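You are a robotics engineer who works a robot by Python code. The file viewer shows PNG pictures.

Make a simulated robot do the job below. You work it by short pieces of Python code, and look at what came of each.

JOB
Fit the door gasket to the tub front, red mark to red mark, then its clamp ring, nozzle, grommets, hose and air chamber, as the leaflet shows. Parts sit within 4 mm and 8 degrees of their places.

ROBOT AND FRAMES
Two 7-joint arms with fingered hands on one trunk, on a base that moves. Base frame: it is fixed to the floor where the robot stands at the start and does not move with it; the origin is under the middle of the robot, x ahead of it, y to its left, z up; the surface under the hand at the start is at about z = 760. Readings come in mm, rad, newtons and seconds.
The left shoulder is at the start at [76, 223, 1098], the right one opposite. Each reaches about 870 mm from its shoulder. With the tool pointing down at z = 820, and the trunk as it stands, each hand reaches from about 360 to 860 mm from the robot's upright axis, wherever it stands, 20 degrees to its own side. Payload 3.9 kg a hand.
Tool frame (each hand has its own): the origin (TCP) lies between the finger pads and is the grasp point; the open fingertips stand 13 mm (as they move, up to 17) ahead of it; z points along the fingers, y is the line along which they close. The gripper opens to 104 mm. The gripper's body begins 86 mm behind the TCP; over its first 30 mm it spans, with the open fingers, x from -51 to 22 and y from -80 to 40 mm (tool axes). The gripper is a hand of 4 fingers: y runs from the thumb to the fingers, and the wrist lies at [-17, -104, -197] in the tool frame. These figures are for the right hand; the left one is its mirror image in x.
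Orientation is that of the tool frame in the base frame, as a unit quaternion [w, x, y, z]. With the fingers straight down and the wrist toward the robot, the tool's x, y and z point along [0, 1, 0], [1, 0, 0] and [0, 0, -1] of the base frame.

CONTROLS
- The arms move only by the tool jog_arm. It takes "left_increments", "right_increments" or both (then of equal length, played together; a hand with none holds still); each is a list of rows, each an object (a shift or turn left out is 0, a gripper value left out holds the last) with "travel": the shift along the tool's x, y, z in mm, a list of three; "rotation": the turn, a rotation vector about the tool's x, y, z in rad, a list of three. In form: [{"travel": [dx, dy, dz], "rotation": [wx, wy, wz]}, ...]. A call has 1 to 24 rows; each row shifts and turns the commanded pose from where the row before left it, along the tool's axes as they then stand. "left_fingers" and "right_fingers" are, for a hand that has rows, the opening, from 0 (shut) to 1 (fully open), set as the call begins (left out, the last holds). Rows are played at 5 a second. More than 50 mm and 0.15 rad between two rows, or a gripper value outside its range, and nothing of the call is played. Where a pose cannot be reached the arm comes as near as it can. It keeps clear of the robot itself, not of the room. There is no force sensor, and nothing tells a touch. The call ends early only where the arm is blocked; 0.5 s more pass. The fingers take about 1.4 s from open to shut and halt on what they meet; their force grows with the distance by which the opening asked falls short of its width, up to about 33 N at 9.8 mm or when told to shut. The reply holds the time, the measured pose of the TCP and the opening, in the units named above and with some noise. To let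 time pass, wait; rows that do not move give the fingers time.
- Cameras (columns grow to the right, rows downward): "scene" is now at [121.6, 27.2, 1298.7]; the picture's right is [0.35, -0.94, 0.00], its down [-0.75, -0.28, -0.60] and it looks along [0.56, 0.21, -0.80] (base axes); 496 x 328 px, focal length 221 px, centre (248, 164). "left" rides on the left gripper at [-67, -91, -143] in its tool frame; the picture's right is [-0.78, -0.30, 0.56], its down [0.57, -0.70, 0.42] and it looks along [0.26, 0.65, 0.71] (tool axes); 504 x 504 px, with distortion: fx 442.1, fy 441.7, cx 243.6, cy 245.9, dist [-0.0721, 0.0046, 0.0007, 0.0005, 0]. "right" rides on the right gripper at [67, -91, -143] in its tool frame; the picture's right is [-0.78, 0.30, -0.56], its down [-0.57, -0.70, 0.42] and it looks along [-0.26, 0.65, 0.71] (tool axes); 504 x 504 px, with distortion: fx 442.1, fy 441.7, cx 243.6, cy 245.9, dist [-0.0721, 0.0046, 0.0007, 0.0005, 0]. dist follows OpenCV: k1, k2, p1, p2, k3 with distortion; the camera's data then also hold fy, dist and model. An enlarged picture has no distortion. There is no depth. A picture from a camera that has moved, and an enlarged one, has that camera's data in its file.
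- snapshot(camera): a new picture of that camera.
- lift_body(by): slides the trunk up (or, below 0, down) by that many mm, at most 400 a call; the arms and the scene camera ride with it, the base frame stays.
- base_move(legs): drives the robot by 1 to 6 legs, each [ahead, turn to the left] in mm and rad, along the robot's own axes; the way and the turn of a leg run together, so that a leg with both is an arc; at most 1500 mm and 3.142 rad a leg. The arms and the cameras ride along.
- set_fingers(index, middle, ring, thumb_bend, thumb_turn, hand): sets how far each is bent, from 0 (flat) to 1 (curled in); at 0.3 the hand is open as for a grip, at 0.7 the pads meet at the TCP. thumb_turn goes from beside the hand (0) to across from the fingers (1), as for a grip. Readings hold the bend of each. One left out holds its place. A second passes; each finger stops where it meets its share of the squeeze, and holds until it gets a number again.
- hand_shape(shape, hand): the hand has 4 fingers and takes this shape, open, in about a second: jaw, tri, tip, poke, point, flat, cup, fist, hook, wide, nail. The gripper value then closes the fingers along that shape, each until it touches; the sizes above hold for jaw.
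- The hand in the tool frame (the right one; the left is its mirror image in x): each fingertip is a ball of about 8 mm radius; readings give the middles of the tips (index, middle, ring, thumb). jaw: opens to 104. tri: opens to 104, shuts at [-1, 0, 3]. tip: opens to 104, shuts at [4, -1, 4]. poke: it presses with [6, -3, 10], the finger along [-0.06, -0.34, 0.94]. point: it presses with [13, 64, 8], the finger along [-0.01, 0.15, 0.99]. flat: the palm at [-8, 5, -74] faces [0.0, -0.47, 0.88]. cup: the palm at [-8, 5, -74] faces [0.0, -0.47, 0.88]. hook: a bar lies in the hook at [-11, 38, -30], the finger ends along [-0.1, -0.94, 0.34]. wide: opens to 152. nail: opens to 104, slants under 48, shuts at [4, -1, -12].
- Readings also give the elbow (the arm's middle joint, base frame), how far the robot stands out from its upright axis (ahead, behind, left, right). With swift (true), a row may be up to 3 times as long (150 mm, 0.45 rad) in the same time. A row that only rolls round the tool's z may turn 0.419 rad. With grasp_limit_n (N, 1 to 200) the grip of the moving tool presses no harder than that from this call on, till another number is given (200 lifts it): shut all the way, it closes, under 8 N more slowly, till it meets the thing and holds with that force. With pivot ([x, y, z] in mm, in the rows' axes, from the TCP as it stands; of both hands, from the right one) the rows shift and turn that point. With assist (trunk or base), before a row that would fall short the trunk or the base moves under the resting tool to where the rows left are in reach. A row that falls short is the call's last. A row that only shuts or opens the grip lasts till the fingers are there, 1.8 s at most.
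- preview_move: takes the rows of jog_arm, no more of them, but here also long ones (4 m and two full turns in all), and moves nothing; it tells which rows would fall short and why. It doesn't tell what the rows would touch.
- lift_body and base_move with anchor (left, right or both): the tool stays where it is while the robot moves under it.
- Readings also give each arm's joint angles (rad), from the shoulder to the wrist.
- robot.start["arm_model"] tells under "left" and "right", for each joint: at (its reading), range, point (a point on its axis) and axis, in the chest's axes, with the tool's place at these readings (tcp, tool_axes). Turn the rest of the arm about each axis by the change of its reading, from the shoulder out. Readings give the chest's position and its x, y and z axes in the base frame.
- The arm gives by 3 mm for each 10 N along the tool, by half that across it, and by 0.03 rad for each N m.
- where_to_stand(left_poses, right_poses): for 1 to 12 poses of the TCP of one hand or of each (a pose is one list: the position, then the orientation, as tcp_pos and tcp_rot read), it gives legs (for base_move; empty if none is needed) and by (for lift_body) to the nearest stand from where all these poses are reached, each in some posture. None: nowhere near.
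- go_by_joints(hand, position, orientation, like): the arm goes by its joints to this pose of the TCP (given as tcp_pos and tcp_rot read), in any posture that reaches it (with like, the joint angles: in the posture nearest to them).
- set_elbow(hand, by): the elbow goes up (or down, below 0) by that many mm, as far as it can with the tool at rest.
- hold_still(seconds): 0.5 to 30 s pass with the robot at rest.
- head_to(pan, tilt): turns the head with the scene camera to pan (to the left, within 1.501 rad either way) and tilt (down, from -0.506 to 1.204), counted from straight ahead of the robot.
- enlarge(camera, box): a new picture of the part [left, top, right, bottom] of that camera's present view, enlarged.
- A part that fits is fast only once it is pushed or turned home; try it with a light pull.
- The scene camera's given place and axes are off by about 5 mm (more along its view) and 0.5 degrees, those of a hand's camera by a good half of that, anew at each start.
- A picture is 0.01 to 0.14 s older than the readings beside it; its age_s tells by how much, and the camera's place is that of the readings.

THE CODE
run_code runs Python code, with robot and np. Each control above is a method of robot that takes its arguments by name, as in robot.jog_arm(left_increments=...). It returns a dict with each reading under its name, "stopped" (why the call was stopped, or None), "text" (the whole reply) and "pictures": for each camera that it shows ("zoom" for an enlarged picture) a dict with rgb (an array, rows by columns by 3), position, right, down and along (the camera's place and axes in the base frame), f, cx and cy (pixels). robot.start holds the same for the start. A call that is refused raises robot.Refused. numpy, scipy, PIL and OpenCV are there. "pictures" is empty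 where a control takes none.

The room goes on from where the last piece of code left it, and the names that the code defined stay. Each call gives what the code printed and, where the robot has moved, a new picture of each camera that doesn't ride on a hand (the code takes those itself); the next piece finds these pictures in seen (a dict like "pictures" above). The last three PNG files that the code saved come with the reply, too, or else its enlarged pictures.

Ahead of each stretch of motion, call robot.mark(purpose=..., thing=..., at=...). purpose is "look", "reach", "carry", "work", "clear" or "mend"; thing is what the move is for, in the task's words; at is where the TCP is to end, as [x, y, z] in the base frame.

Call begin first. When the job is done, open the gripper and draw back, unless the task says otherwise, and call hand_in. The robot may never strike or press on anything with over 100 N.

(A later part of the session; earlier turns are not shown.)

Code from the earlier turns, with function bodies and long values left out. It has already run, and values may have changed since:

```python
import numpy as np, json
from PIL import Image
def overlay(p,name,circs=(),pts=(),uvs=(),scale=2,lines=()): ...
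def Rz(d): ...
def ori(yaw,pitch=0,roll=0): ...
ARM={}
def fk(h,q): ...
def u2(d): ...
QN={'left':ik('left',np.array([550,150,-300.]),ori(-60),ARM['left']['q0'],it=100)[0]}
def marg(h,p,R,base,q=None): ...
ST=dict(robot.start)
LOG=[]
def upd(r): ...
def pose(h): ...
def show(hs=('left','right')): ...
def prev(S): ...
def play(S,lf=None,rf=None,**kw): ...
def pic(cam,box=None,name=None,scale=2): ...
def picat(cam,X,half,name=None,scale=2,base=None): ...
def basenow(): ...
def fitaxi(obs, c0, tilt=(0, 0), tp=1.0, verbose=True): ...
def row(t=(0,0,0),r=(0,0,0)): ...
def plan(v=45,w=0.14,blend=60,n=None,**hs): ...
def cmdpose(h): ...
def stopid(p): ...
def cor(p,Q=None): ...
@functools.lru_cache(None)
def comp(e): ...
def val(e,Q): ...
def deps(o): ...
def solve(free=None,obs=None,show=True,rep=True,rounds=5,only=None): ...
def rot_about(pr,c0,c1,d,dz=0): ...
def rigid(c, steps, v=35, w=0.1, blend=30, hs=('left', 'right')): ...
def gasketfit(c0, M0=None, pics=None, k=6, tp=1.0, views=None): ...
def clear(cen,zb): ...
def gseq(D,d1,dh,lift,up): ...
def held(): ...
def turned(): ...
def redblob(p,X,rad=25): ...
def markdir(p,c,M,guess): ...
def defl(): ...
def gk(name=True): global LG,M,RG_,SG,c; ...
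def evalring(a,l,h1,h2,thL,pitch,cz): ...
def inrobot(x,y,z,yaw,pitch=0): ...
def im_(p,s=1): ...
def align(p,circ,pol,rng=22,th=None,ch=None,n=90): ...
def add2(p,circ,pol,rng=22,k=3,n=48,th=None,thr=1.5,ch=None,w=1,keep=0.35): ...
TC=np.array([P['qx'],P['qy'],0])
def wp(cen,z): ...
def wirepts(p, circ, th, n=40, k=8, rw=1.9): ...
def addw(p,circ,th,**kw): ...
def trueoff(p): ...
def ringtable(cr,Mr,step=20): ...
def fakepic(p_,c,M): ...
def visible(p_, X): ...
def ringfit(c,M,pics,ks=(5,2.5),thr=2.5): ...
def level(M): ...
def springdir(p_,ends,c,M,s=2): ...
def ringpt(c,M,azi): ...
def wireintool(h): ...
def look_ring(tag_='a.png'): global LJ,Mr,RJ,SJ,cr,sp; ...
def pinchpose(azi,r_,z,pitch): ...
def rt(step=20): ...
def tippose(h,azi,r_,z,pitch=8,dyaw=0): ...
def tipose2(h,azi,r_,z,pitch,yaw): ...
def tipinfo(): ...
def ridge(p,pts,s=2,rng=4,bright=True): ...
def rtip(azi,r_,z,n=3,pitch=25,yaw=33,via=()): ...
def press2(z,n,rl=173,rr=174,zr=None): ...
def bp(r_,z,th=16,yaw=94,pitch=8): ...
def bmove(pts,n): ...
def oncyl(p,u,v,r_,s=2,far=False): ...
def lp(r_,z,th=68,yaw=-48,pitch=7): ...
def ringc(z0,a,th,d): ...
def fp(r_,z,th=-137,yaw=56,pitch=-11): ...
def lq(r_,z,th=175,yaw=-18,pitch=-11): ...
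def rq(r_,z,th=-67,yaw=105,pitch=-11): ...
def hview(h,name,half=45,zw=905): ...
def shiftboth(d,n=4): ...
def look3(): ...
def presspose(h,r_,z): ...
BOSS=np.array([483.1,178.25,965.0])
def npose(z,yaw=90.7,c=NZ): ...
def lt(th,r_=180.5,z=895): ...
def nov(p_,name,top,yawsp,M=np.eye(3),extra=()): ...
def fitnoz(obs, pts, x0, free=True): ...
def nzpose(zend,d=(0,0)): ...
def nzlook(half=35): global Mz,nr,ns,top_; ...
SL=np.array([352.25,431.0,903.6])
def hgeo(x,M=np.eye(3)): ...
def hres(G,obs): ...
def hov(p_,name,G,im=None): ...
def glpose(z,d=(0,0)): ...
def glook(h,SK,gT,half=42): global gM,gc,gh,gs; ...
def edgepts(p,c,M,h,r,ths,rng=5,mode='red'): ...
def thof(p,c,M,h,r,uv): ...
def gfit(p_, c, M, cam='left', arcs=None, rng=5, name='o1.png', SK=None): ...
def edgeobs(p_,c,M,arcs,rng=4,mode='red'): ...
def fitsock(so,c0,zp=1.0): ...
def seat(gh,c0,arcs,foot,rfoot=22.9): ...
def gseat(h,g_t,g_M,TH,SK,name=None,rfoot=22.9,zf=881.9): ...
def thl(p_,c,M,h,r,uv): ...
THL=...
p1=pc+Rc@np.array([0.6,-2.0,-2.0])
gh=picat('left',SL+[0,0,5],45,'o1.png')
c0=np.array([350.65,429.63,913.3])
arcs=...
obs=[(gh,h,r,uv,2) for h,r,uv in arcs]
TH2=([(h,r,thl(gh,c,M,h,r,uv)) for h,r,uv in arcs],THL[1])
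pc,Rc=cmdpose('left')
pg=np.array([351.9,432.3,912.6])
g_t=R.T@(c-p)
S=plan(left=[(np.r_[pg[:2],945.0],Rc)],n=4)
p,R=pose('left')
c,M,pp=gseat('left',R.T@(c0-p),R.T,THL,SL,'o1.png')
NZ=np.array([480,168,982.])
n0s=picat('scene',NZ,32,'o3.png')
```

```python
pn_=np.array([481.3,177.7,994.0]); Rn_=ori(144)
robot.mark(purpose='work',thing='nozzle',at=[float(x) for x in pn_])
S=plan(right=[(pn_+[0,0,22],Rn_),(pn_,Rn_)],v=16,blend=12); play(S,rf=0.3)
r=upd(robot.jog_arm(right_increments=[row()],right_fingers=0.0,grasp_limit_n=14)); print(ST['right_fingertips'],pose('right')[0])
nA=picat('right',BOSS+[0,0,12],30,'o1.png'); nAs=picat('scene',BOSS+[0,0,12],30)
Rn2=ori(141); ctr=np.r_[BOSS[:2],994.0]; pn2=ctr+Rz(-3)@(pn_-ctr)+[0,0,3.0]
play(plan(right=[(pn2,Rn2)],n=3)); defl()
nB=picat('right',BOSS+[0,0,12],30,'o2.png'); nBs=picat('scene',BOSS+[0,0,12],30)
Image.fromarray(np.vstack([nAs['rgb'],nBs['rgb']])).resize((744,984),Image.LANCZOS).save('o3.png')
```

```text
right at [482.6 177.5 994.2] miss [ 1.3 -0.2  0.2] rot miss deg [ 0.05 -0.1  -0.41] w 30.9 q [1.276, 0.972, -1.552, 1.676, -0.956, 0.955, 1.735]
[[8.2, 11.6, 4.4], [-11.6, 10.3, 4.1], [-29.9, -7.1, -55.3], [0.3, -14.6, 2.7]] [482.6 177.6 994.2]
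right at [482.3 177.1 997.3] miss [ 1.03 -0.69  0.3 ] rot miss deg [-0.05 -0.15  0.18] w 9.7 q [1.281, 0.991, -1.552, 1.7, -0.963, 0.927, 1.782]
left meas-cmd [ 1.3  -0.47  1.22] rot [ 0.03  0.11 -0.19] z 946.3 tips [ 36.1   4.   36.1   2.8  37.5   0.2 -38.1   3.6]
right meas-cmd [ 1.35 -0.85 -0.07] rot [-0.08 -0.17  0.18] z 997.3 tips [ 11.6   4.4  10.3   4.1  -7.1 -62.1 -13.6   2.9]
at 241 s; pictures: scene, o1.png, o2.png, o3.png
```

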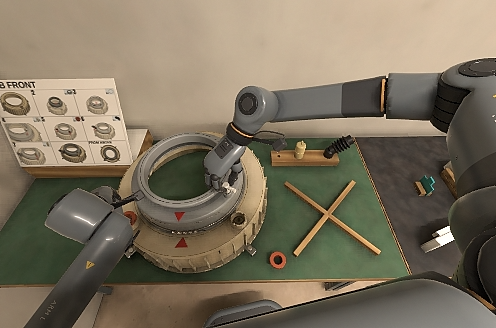

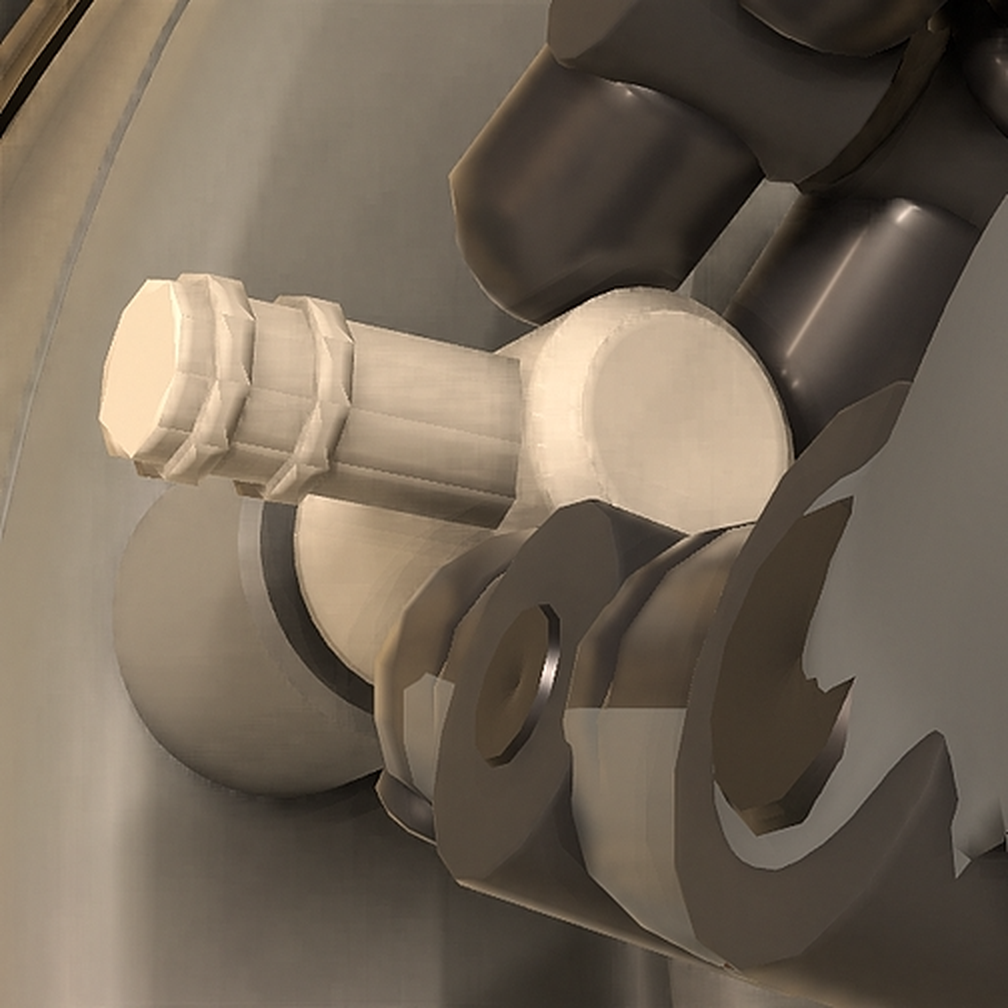

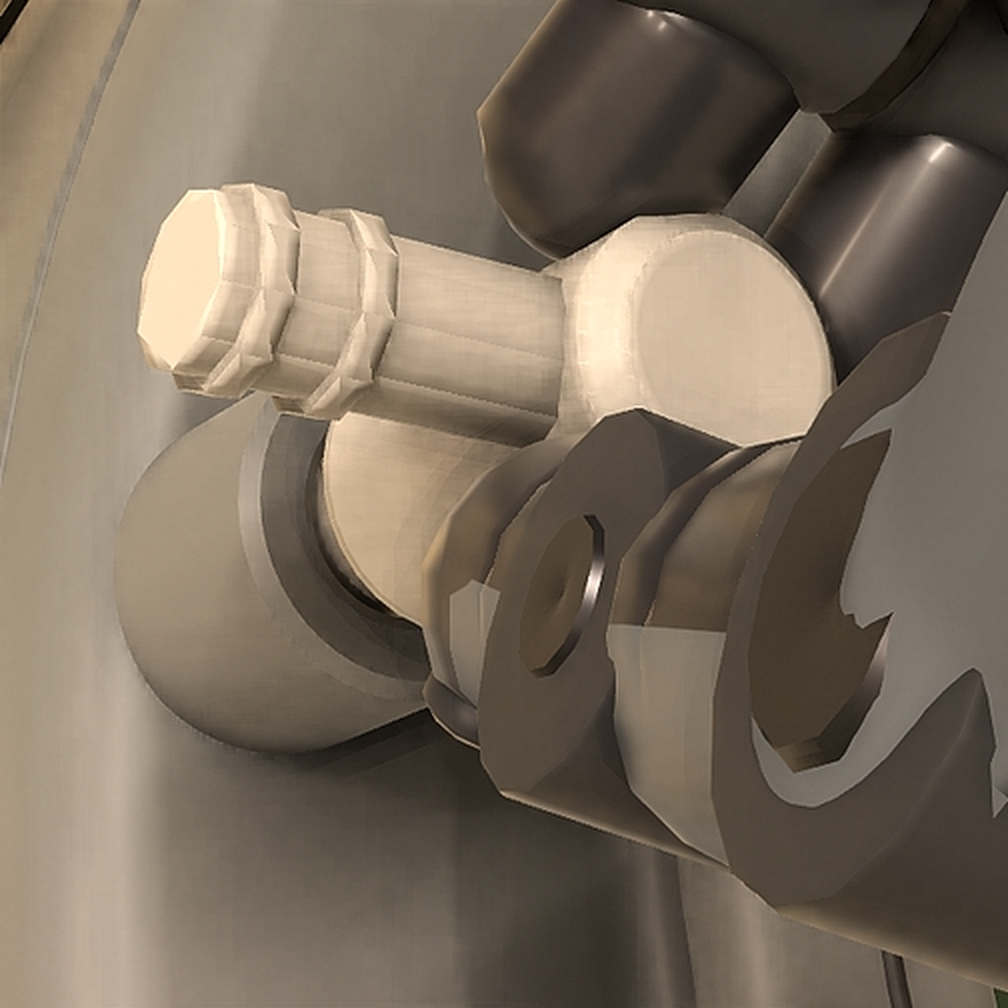

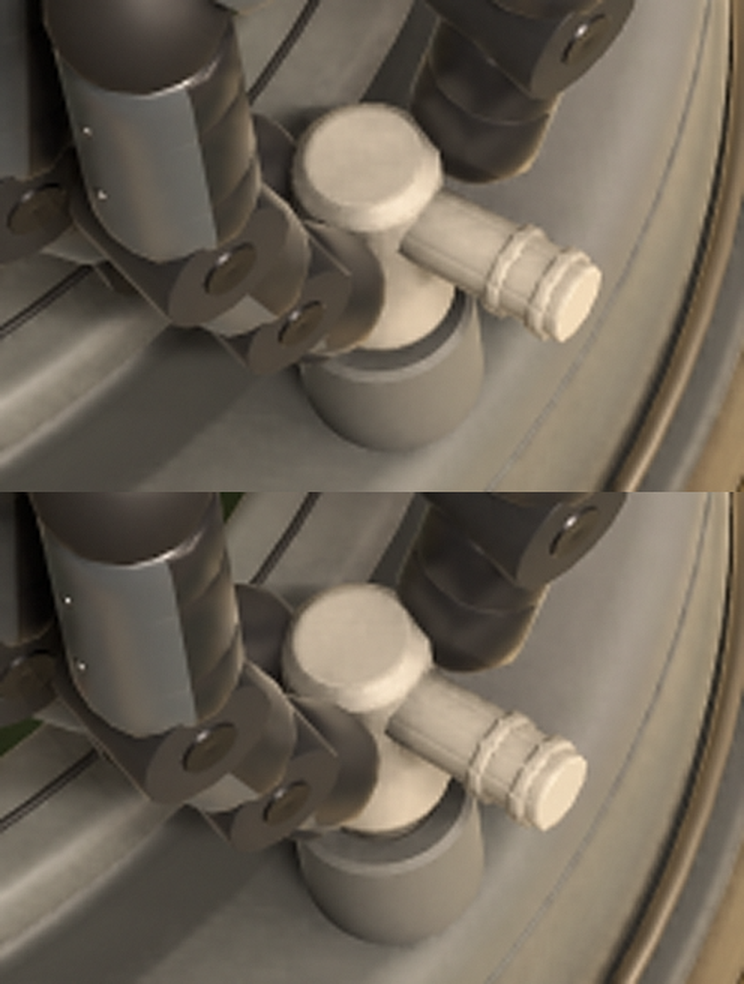

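```python
last=None
for L in LOG:
    if 'time' in L and L['time']<168 and 'right_tcp_pos' in L and L['time']!=last:
        last=L['time']; a=np.array(L['left_tcp_pos']); b=np.array(L['right_tcp_pos'])
        f=lambda x:'r%.0f a%.0f z%.1f'%(np.hypot(*(x[:2]-np.array(TC[:2]))),np.degrees(np.arctan2(*(x[:2]-np.array(TC[:2]))[::-1])),x[2])
        print(L['time'],'L',f(a),L['left_shape'],L['left_gripper_width'],'| R',f(b),L['right_shape'],L['right_gripper_width'])
```

```text
2.6 L r152 a127 z1167.2 jaw 103.7 | R r254 a-97 z1183.5 jaw 103.7
5.1 L r522 a146 z1167.8 jaw 103.7 | R r166 a172 z1183.4 jaw 103.7
6.6 L r522 a146 z1167.8 jaw 103.7 | R r166 a172 z1183.3 jaw 103.7
12.1 L r522 a146 z1167.8 jaw 103.7 | R r35 a161 z1020.2 jaw 103.7
14.6 L r523 a146 z1168.0 jaw 103.7 | R r39 a157 z787.2 jaw 70.9
16.1 L r522 a146 z1167.8 jaw 103.7 | R r48 a123 z785.9 jaw 71.6
17.6 L r522 a146 z1167.8 jaw 103.7 | R r48 a119 z785.1 jaw 38.3
21.9 L r63 a26 z999.8 jaw 73.2 | R r350 a-113 z815.9 jaw 39.1
24.2 L r63 a25 z819.5 jaw 73.2 | R r349 a-113 z784.7 jaw 37.8
25.9 L r61 a28 z783.7 jaw 73.2 | R r349 a-113 z785.0 jaw 58.2
28.0 L r61 a28 z783.8 jaw 39.8 | R r331 a-101 z934.3 jaw 58.2
32.2 L r340 a146 z801.2 jaw 38.8 | R r113 a-46 z985.1 jaw 58.2
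33.0 L r340 a146 z785.1 jaw 38.8 | R r113 a-46 z984.9 jaw 58.2
34.2 L r340 a146 z785.1 jaw 57.2 | R r113 a-46 z985.0 jaw 58.2
36.9 L r146 a158 z985.6 jaw 57.5 | R r112 a-46 z985.1 jaw 58.2
42.8 L r497 a126 z986.2 jaw 57.5 | R r368 a97 z986.1 jaw 58.2
44.7 L r540 a128 z875.3 jaw 53.9 | R r404 a101 z874.2 jaw 54.4
45.7 L r539 a128 z843.4 jaw 53.9 | R r406 a102 z843.4 jaw 54.4
48.8 L r541 a128 z844.0 jaw 14.6 | R r407 a102 z843.5 jaw 14.7
50.6 L r538 a129 z897.2 jaw 14.5 | R r401 a103 z895.0 jaw 14.6
52.8 L r539 a129 z1030.7 jaw 14.5 | R r401 a103 z1030.1 jaw 14.7
54.9 L r538 a132 z1034.4 jaw 13.9 | R r300 a121 z1032.1 jaw 14.4
57.9 L r66 a90 z1033.2 jaw 13.9 | R r185 a-91 z1032.8 jaw 14.4
60.6 L r125 a50 z1006.8 jaw 13.9 | R r126 a-132 z1008.0 jaw 14.3
62.5 L r125 a49 z983.8 jaw 13.9 | R r127 a-131 z985.2 jaw 14.3
64.5 L r125 a49 z962.4 jaw 13.8 | R r126 a-131 z962.1 jaw 14.3
65.1 L r125 a49 z962.1 jaw 13.9 | R r126 a-131 z961.7 jaw 14.4
66.6 L r124 a49 z962.4 jaw 13.6 | R r125 a-131 z963.0 jaw 13.9
68.4 L r126 a50 z962.8 jaw 46.6 | R r126 a-131 z963.9 jaw 47.4
71.1 L r89 a140 z1049.2 jaw 46.6 | R r275 a-87 z1051.7 jaw 47.4
73.1 L r89 a140 z1049.1 jaw 46.6 | R r275 a-87 z1051.4 jaw 47.4
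82.4 L r110 a-176 z1050.2 jaw 46.6 | R r296 a-71 z1050.6 jaw 47.4
84.2 L r109 a-176 z1050.2 jaw 46.6 | R r296 a-71 z1050.4 jaw 47.4
87.9 L r333 a-98 z811.4 jaw 26.7 | R r610 a-74 z810.3 jaw 29.5
89.1 L r330 a-98 z788.5 jaw 26.7 | R r614 a-74 z788.6 jaw 29.5
90.5 L r330 a-99 z784.9 jaw 0.0 | R r608 a-75 z786.6 jaw 2.1
92.2 L r331 a-98 z818.8 jaw 0.0 | R r610 a-75 z820.1 jaw 0.8
96.9 L r167 a128 z976.0 jaw 0.0 | R r167 a-51 z975.2 jaw 0.0
101.1 L r166 a128 z977.7 jaw 0.0 | R r141 a49 z1042.8 jaw 26.6
102.2 L r166 a128 z977.7 jaw 0.0 | R r137 a51 z1018.2 jaw 26.6
104.1 L r166 a128 z977.5 jaw 0.0 | R r139 a50 z1020.2 jaw 1.3
107.5 L r178 a128 z1041.3 jaw 28.2 | R r138 a51 z1018.4 jaw 1.2
110.5 L r178 a128 z1041.0 jaw 28.2 | R r152 a61 z992.6 jaw 0.1
112.1 L r178 a128 z1041.1 point 0.1 | R r152 a61 z992.8 jaw 0.1
114.7 L r246 a161 z908.6 point 96.1 | R r152 a61 z994.8 jaw 0.1
117.1 L r238 a171 z903.6 point 96.1 | R r152 a61 z994.7 jaw 0.1
119.1 L r238 a173 z902.9 point 0.0 | R r90 a15 z1027.5 jaw 0.1
120.7 L r238 a173 z903.1 point 0.0 | R r90 a15 z1027.6 point 0.2
124.0 L r260 a119 z971.7 point 0.0 | R r93 a15 z988.7 point 0.2
124.9 L r261 a119 z971.5 point 0.0 | R r93 a17 z982.8 point 0.2
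128.5 L r238 a111 z965.2 point 0.0 | R r236 a-46 z968.9 point 0.2
130.4 L r237 a111 z936.0 point 0.0 | R r238 a-46 z936.2 point 0.2
132.7 L r240 a111 z965.3 point 95.8 | R r171 a-6 z987.1 point 96.0
134.4 L r239 a111 z966.7 point 95.8 | R r172 a-6 z963.5 point 96.0
135.9 L r238 a112 z968.0 point 95.8 | R r182 a-4 z952.6 point 96.0
137.9 L r216 a82 z962.9 point 95.8 | R r181 a-4 z955.5 point 0.1
139.3 L r214 a81 z955.4 point 95.8 | R r181 a-4 z957.0 point 96.0
144.2 L r212 a81 z961.9 point 0.2 | R r248 a-131 z892.2 point 96.0
145.2 L r212 a81 z962.1 point 0.2 | R r235 a-131 z883.3 point 96.0
146.9 L r212 a81 z961.9 point 0.2 | R r235 a-131 z903.9 point 96.0
150.2 L r246 a169 z883.9 point 0.2 | R r248 a-66 z884.3 point 96.0
151.5 L r232 a169 z884.4 point 96.0 | R r237 a-66 z886.2 point 96.0
153.2 L r233 a169 z896.0 point 96.0 | R r236 a-67 z896.0 point 96.0
154.5 L r236 a169 z896.6 point 0.0 | R r238 a-67 z895.9 point 0.1
155.8 L r236 a169 z898.5 point 0.0 | R r240 a-67 z896.9 point 0.1
156.8 L r237 a169 z897.3 point 0.0 | R r241 a-67 z897.2 point 95.9
159.4 L r238 a118 z919.6 point 0.0 | R r240 a-58 z909.2 point 95.9
160.9 L r239 a118 z897.4 point 0.0 | R r237 a-58 z897.8 point 95.9
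162.0 L r240 a118 z897.9 point 0.0 | R r237 a-57 z896.7 point 0.0
165.0 L r227 a167 z903.0 point 0.0 | R r356 a-44 z893.0 point 96.1
166.1 L r223 a171 z903.9 point 96.0 | R r355 a-44 z892.9 point 96.1
167.0 L r222 a171 z904.0 point 96.0 | R r354 a-44 z890.8 point 96.1
167.9 L r223 a171 z902.6 point 0.0 | R r353 a-44 z891.2 tri 92.4
at 241 s; pictures: none, as the robot has not moved
```

```python
pc,Rc=cmdpose('right')
robot.mark(purpose='work',thing='nozzle',at=[float(pc[0]),float(pc[1]),993.0])
play(plan(right=[(np.r_[pc[:2],988.5],Rc)],n=3)); defl()
nC=picat('right',BOSS+[0,0,12],30,'o1.png')
pl=np.r_[np.array(TC[:2])+126*u2(-39)[:2],963.0]; Rl=ori(141)
W=[(np.r_[pc[:2],1018.0],Rc),(pl+[0,0,50],Rl),(pl,Rl)]
S=plan(right=W,v=30,blend=20); S['right']=[S['right'][0]]*3+S['right']
r=prev(S)
```

```text
right at [481.5 176.3 990.7] miss [ 0.55 -1.65  2.2 ] rot miss deg [ 0.08 -0.23  0.18] w 9.7 q [1.271, 0.984, -1.557, 1.693, -0.967, 0.918, 1.773]
left meas-cmd [ 1.1  -0.77  1.32] rot [ 0.11 -0.03 -0.19] z 946.4 tips [ 36.1   4.   36.1   2.8  37.5   0.2 -38.1   3.6]
right meas-cmd [ 0.57 -1.76  2.82] rot [ 0.07 -0.23  0.18] z 990.7 tips [ 11.2   3.4   9.9   3.3  -4.4 -64.5 -15.8   3.4]
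13 rows: every row is in reach
right fingertips at the last pose, as now bent (base frame): [[615.0, 244.0, 959.0], [627.0, 258.0, 960.0], [650.0, 264.0, 1027.0], [640.0, 234.0, 960.0]]
at 242 s; pictures: scene, o1.png
```

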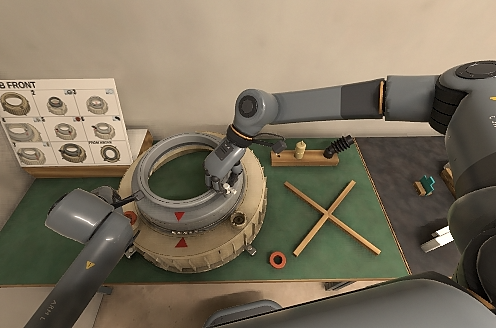

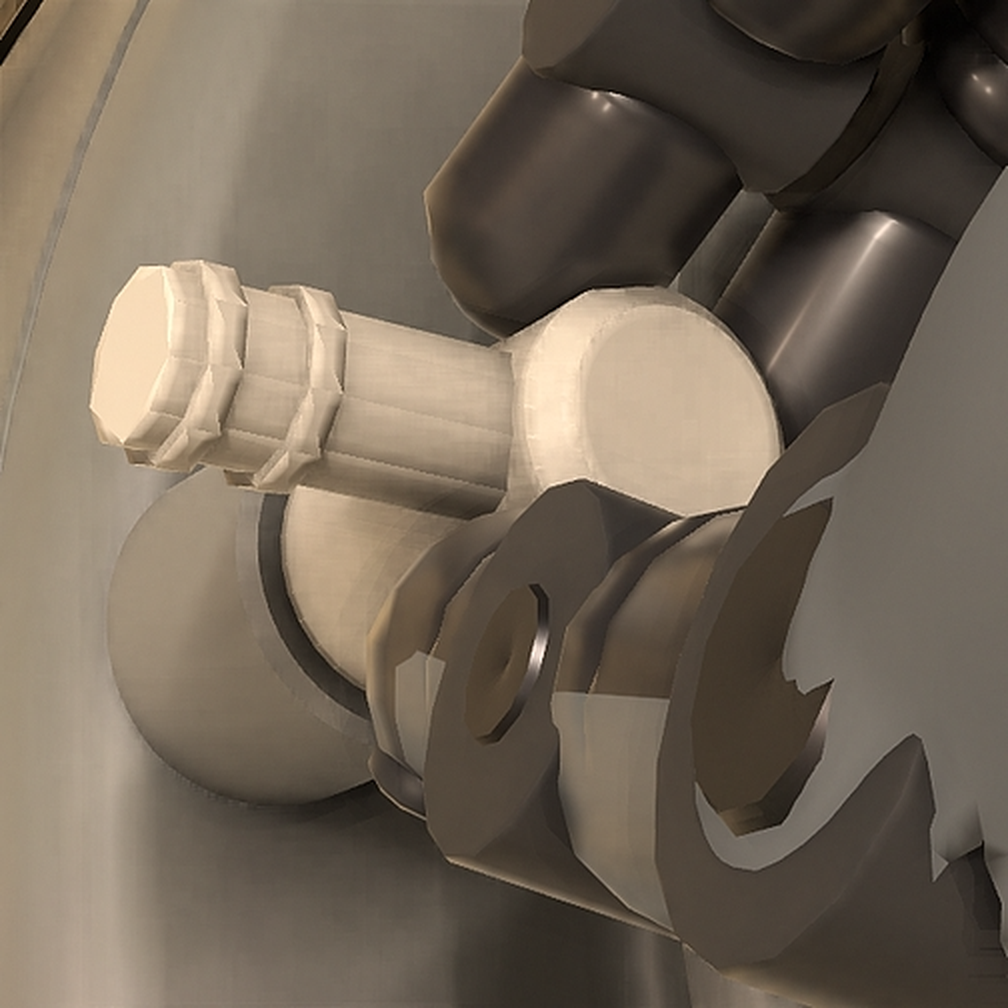

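```python
pc,Rc=cmdpose('right')
S=plan(right=W,v=30,blend=20); S['right']=[S['right'][0],(pc+[0,0,1.5],Rc),(pc+[0,0,3.5],Rc)]+[s for s in S['right'][1:] if s[0][2]>pc[2]+4 or np.linalg.norm(s[0][:2]-pc[:2])>5]
print([s[0] for s in S['right']])
robot.mark(purpose='work',thing='door gasket',at=[float(x) for x in pl])
play(S,rf=0.48); defl()
FR=np.r_[np.array(TC[:2])+172*u2(-125)[:2],888.0]
k0=picat('scene',FR,30); 
r=upd(robot.jog_arm(right_increments=[row()],right_fingers=0.0,grasp_limit_n=25)); print(ST['right_fingertips'],ST['right_gripper_width']); defl()
k1=picat('scene',FR,30,'o1.png'); hh=pic('right',name='o2.png')
```

```text
[array([480.93, 178.06, 987.88]), array([480.93, 178.06, 989.38]), array([480.93, 178.06, 991.38]), array([480.94, 178.04, 993.86]), array([ 483.06,  178.92, 1011.35]), array([ 508.74,  190.37, 1017.06]), array([ 536.02,  202.56, 1016.13]), array([ 563.31,  214.75, 1015.2 ]), array([ 590.6 ,  226.94, 1014.27]), array([ 617.74,  239.06, 1012.1 ]), array([628.01, 243.65, 986.92]), array([628.01, 243.65, 968.98]), array([628.01, 243.65, 963.  ])]
right at [627.4 244.7 963.3] miss [-0.61  1.05  0.3 ] rot miss deg [-0.1  -0.05  0.34] w 49.7 q [1.279, 0.564, -1.531, 0.812, -0.794, 1.239, 1.393]
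left meas-cmd [ 1.3  -0.37  1.22] rot [ 0.03  0.11 -0.19] z 946.3 tips [ 36.1   4.   36.1   2.8  37.5   0.2 -38.1   3.6]
right meas-cmd [-0.34  1.18  0.14] rot [-0.08 -0.01  0.34] z 963.3 tips [ 32.5   4.   32.8   3.4  -7.7 -53.7 -34.8   2.9]
[[7.5, 14.7, 2.4], [-10.6, 13.3, 4.1], [-30.1, -6.4, -59.3], [-0.1, -12.0, 1.8]] 12.5
left meas-cmd [ 1.3  -0.07  1.02] rot [ 0.03  0.11 -0.19] z 946.1 tips [ 36.1   4.   36.1   2.8  37.5   0.2 -38.1   3.6]
right meas-cmd [-0.71  2.54 -0.71] rot [0.23 0.14 0.34] z 962.3 tips [ 14.7   2.4  13.3   4.1  -6.4 -59.3 -12.    1.8]
at 247 s; pictures: scene, o1.png, o2.png
```

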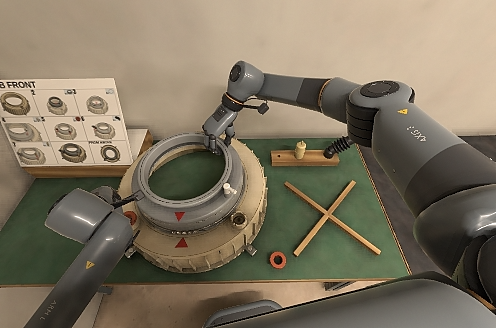

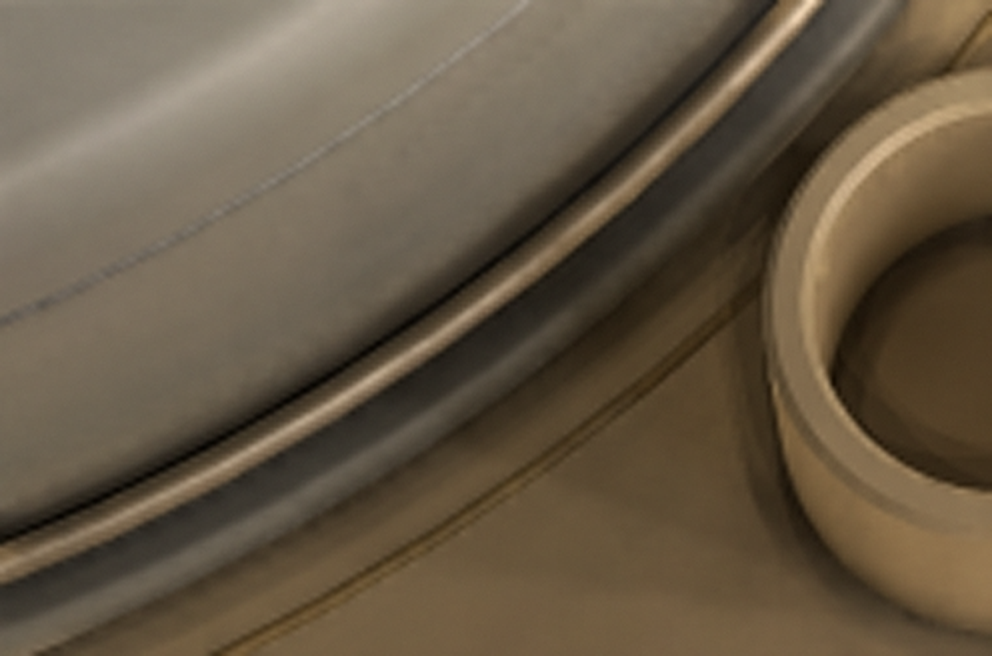

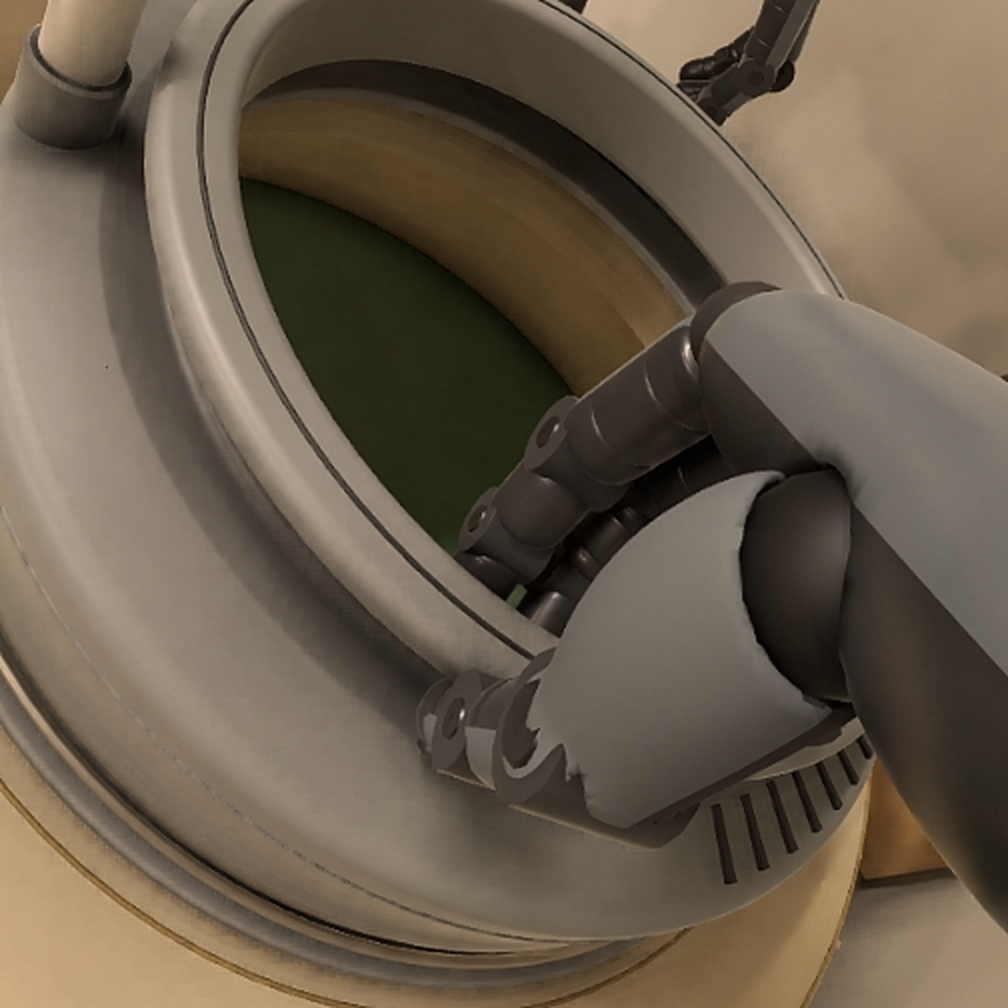

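```python
FQ=np.r_[np.array(TC[:2])+175*u2(-72)[:2],886.0]
h1=picat('right',FQ,25)
LQ=np.r_[np.array(TC[:2])+137*u2(-70)[:2],970.0]
s1_=picat('scene',LQ,60)
pc,Rc=cmdpose('right')
play(plan(right=[(pc+[0,0,5.0],Rc)],n=3)); defl(); print(ST['right_fingertips'])
k2=picat('scene',FR,30); h2=picat('right',FQ,25); s2_=picat('scene',LQ,60)
Image.fromarray(np.vstack([k1['rgb'],k2['rgb']])).resize((744,984),Image.LANCZOS).save('o1.png')
Image.fromarray(np.hstack([h1['rgb'],h2['rgb']])).save('o2.png')
Image.fromarray(np.vstack([s1_['rgb'],s2_['rgb']])).resize((744,984),Image.LANCZOS).save('o3.png')
```

```text
right at [628.2 245.5 962.5] miss [ 0.09  2.14 -5.51] rot miss deg [0.02 0.29 0.34] w 11.1 q [1.278, 0.571, -1.527, 0.822, -0.792, 1.239, 1.391]
left meas-cmd [ 1.5   1.33 -0.38] rot [-0.08  0.14 -0.19] z 944.7 tips [ 36.1   4.   36.1   2.8  37.5   0.2 -38.1   3.6]
right meas-cmd [-0.17  2.16 -5.5 ] rot [0.03 0.29 0.33] z 962.5 tips [ 15.6   4.4  14.9   3.1  -5.  -64.3 -12.    1.8]
[[8.1, 15.6, 4.4], [-10.6, 14.9, 3.1], [-30.2, -5.0, -64.3], [-0.1, -12.0, 1.8]]
at 248 s; pictures: scene, o1.png, o2.png, o3.png
```

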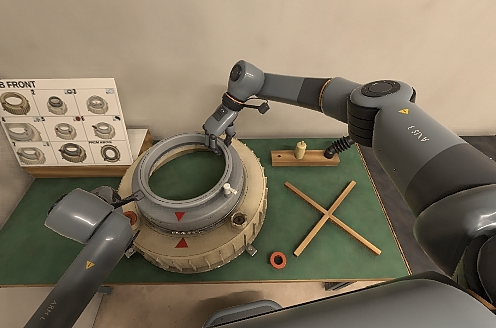

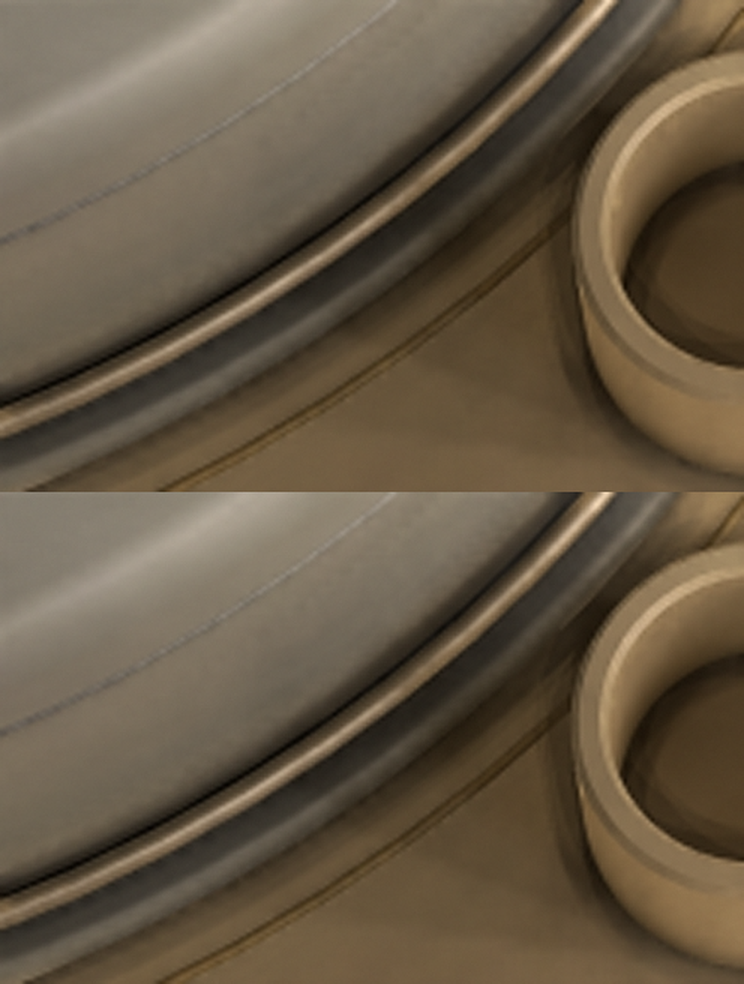

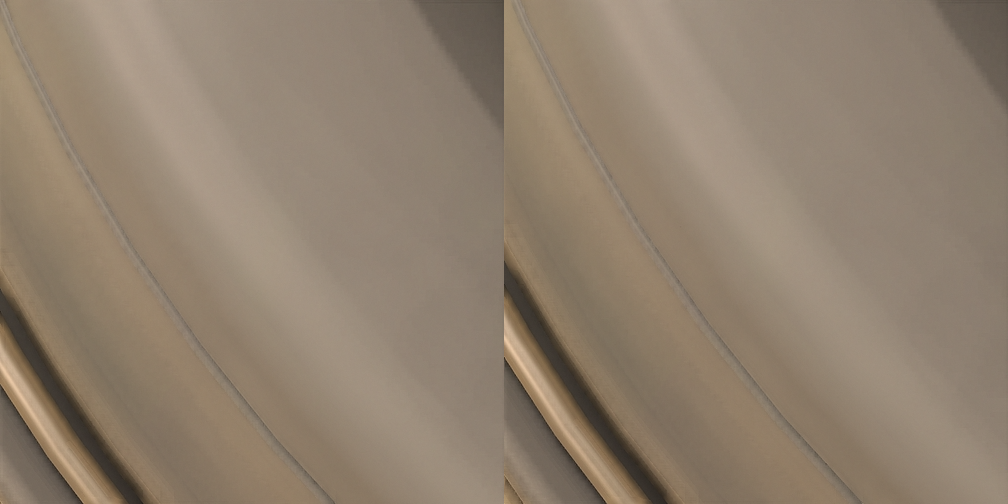

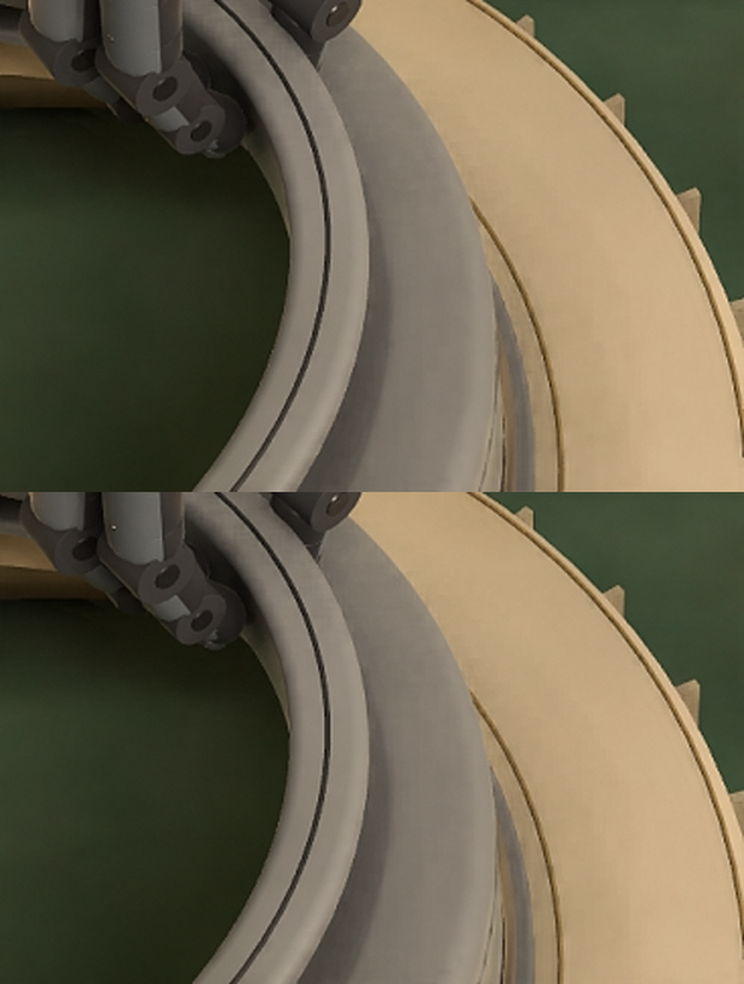

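```python
import linecache
fn0=upd.__code__.co_filename
import re
mine=[k for k in linecache.cache if re.sub(r'\d+','',k)==re.sub(r'\d+','',fn0)]
pc,Rc=cmdpose('right')
robot.mark(purpose='clear',thing='door gasket',at=[float(pc[0]),float(pc[1]),1040.0])
S={'right':[(pc,Rc),(pc+[0,0,-4],Rc),(pc+[0,0,-4],Rc),(pc+[0,0,-4],Rc)]}
S['right']+= [(pc+[0,0,z],Rc) for z in (2,16,36,56,70,76)]
play(S,rf=0.48)
SP=np.r_[np.array(TC[:2])+172*u2(-161)[:2],890.0]
sp0=picat('scene',SP,40,'o1.png')
overlay(sp0,'o2.png',circs=[(TC[0],TC[1],888.6,168.4),(TC[0],TC[1],890.5,173),(TC[0],TC[1],886.3,176),(TC[0],TC[1],886.3,165.4)])
nD=picat('scene',NZ,32); 
Image.fromarray(np.vstack([n0s['rgb'],nD['rgb']])).resize((744,984),Image.LANCZOS).save('o3.png')
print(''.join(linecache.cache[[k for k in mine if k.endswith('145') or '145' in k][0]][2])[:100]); 
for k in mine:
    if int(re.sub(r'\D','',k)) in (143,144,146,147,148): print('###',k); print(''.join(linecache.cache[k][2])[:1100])
```

```text
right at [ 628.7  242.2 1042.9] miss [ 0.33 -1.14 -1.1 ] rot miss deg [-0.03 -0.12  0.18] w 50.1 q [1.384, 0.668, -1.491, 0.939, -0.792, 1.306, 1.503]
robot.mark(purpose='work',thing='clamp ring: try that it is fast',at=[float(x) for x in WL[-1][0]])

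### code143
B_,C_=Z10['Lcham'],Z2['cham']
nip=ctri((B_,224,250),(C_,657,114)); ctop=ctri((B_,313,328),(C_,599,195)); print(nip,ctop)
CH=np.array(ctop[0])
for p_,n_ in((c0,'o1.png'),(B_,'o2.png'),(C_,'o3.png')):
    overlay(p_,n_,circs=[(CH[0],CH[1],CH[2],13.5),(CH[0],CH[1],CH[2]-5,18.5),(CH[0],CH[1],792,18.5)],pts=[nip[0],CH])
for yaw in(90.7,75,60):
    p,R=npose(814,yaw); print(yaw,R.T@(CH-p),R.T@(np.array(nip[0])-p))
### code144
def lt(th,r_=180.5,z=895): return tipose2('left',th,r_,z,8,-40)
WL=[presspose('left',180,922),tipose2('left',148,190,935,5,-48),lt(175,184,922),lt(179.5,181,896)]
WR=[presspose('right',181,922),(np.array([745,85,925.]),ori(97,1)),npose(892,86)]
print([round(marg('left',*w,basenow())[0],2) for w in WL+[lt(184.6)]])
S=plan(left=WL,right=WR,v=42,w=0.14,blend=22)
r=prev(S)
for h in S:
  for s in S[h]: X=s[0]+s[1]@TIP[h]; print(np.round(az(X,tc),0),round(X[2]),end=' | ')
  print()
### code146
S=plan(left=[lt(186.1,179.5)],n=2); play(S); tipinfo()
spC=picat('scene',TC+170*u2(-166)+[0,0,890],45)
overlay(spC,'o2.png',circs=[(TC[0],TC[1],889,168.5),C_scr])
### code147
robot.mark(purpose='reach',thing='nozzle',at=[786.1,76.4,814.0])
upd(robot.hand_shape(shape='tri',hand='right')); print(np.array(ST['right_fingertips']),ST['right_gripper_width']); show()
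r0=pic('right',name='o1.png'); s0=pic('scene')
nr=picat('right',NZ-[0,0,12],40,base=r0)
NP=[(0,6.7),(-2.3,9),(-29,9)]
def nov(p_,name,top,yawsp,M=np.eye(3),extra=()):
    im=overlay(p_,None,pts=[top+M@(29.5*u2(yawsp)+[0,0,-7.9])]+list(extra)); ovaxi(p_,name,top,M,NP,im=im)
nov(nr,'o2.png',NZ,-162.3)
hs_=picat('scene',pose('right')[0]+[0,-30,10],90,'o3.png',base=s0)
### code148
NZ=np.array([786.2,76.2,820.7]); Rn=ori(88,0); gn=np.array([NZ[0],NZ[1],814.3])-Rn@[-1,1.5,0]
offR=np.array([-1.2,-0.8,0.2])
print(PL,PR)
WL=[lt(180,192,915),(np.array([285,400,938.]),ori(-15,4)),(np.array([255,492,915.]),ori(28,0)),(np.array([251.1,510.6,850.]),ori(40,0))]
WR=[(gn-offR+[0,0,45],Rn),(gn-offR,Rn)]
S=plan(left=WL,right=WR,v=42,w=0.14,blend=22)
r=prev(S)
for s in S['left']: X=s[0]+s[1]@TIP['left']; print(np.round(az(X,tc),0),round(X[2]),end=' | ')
at 250 s; pictures: scene, o1.png, o2.png, o3.png
```

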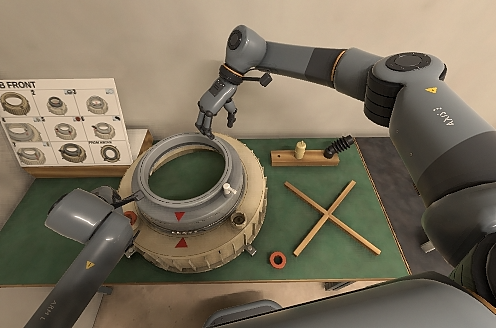

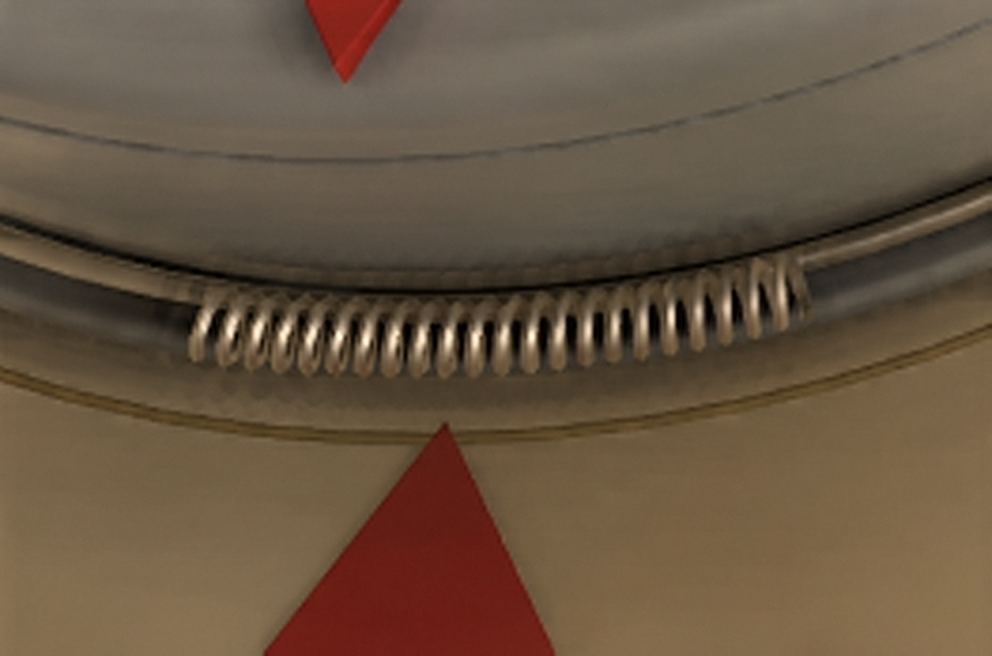

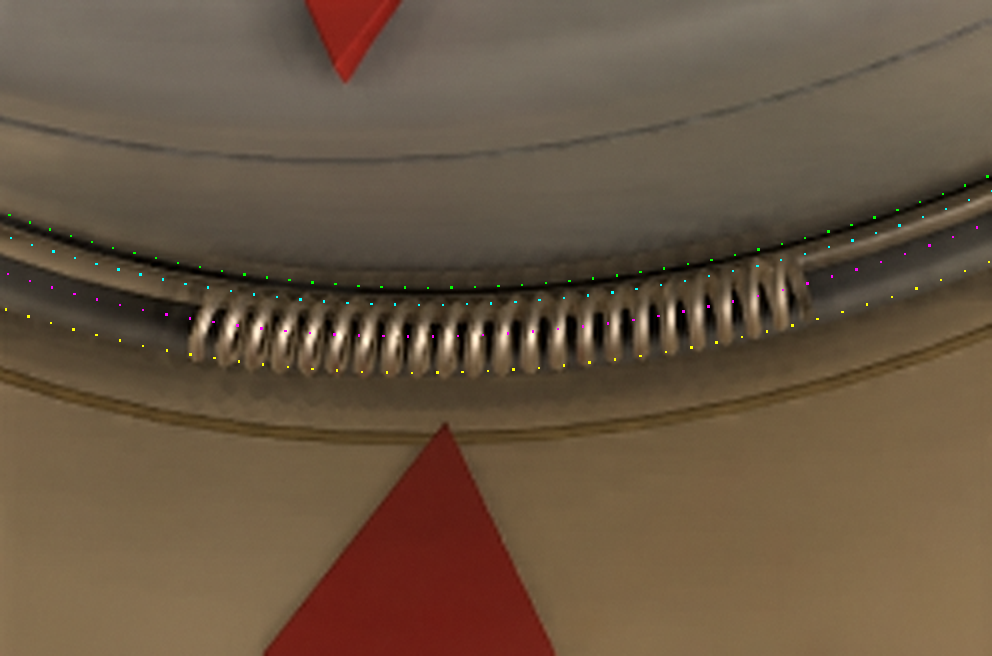

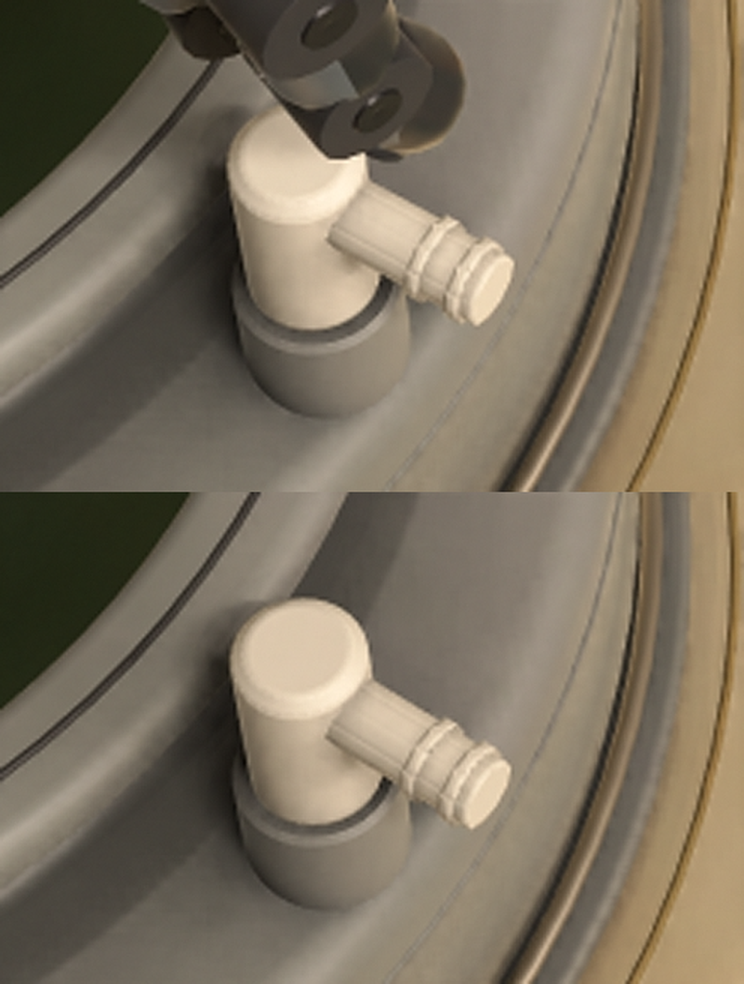

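```python
print(QN); print({h:ARM[h].keys() if hasattr(ARM[h],'keys') else ARM[h] for h in ARM}); show()
```

```text
{'left': array([ 0.5 ,  0.96, -0.58,  1.97,  1.25, -1.11, -0.25]), 'right': array([ 0.56,  1.04, -0.67,  1.98,  1.3 , -1.03, -0.23])}
{'left': dict_keys(['q0', 'lim', 'pt', 'ax', 'tcp', 'R']), 'right': dict_keys(['q0', 'lim', 'pt', 'ax', 'tcp', 'R'])}
left [351.8 433.3 945.1] ypr [55.81  0.03  0.11] w 54.9 q [-0.195, 0.672, -0.438, 2.328, -0.084, -1.525, 1.143] elbow [-55.7, 364.7, 1061.4]
right [ 628.7  242.2 1042.9] ypr [141.18   0.15  -0.05] w 50.1 q [1.384, 0.668, -1.491, 0.939, -0.792, 1.306, 1.503] elbow [553.3, -106.8, 1283.2]
base [86.8, -3.4, 0.477] chest [88.1, -1.9, 1293.8] t 250.1
at 250 s; pictures: none, as the robot has not moved
```

```python
print(ARM['right']['lim'].round(2).T)
B=basenow()
def rp(r_,z,th=-156,yaw=24,pitch=3): return tipose2('right',th,r_,z,pitch,yaw)
def toworld(X,B):
    return np.atleast_2d(X)@Rz(B[2]).T+[B[0],B[1],B[3]]
q0=np.array(ST['right_joint angles']); print(toworld(fk('right',q0)[0],B),pose('right')[0])
qn=np.array([-0.5,0.7,-0.95,2.3,-0.7,-1.2,1.3])
for nm,(p_,R_) in dict(press=rp(176,900),press2=rp(176,900,yaw=40),h1=rp(190,1000),h2=rp(190,1040),h3=rp(190,1040,yaw=45),h4=(np.array([400,120,1060.]),ori(40))).items():
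    m,q,pts=marg('right',p_,R_,B,qn); print(nm,p_.round(),round(m,2),q.round(2),'elbow',toworld(pts[3],B).round())
```

```text
[[-1.15 -0.4  -2.57  0.03 -2.86 -2.01 -3.  ]
 [ 2.97  2.57  2.57  2.51  2.86  2.01  3.  ]]
[[ 629.35  243.79 1044.01]] [ 628.7  242.2 1042.9]
press [317. 214. 903.] 0.4 [-0.23 -0.01 -1.22  1.93 -0.75 -1.57  1.07] elbow [[ 188. -167. 1010.]]
press2 [329. 201. 903.] 0.44 [-0.15  0.16 -1.2   2.08 -0.54 -1.49  0.86] elbow [[ 229. -200. 1006.]]
h1 [ 304.  208. 1003.] 0.21 [-0.33 -0.19 -1.3   2.08 -0.91 -1.75  0.83] elbow [[ 145. -127. 1026.]]
h2 [ 304.  208. 1043.] 0.11 [-0.34 -0.29 -1.32  2.1  -0.98 -1.82  0.74] elbow [[ 134. -102. 1036.]]
h3 [ 321.  192. 1043.] 0.17 [-0.18 -0.12 -1.23  2.3  -0.65 -1.83  0.48] elbow [[ 189. -129. 1013.]]
h4 [ 400.  120. 1060.] -0.12 [-0.19 -0.   -1.    2.51 -0.56 -1.83  0.36] elbow [[ 205. -162. 1007.]]
at 250 s; pictures: none, as the robot has not moved
```

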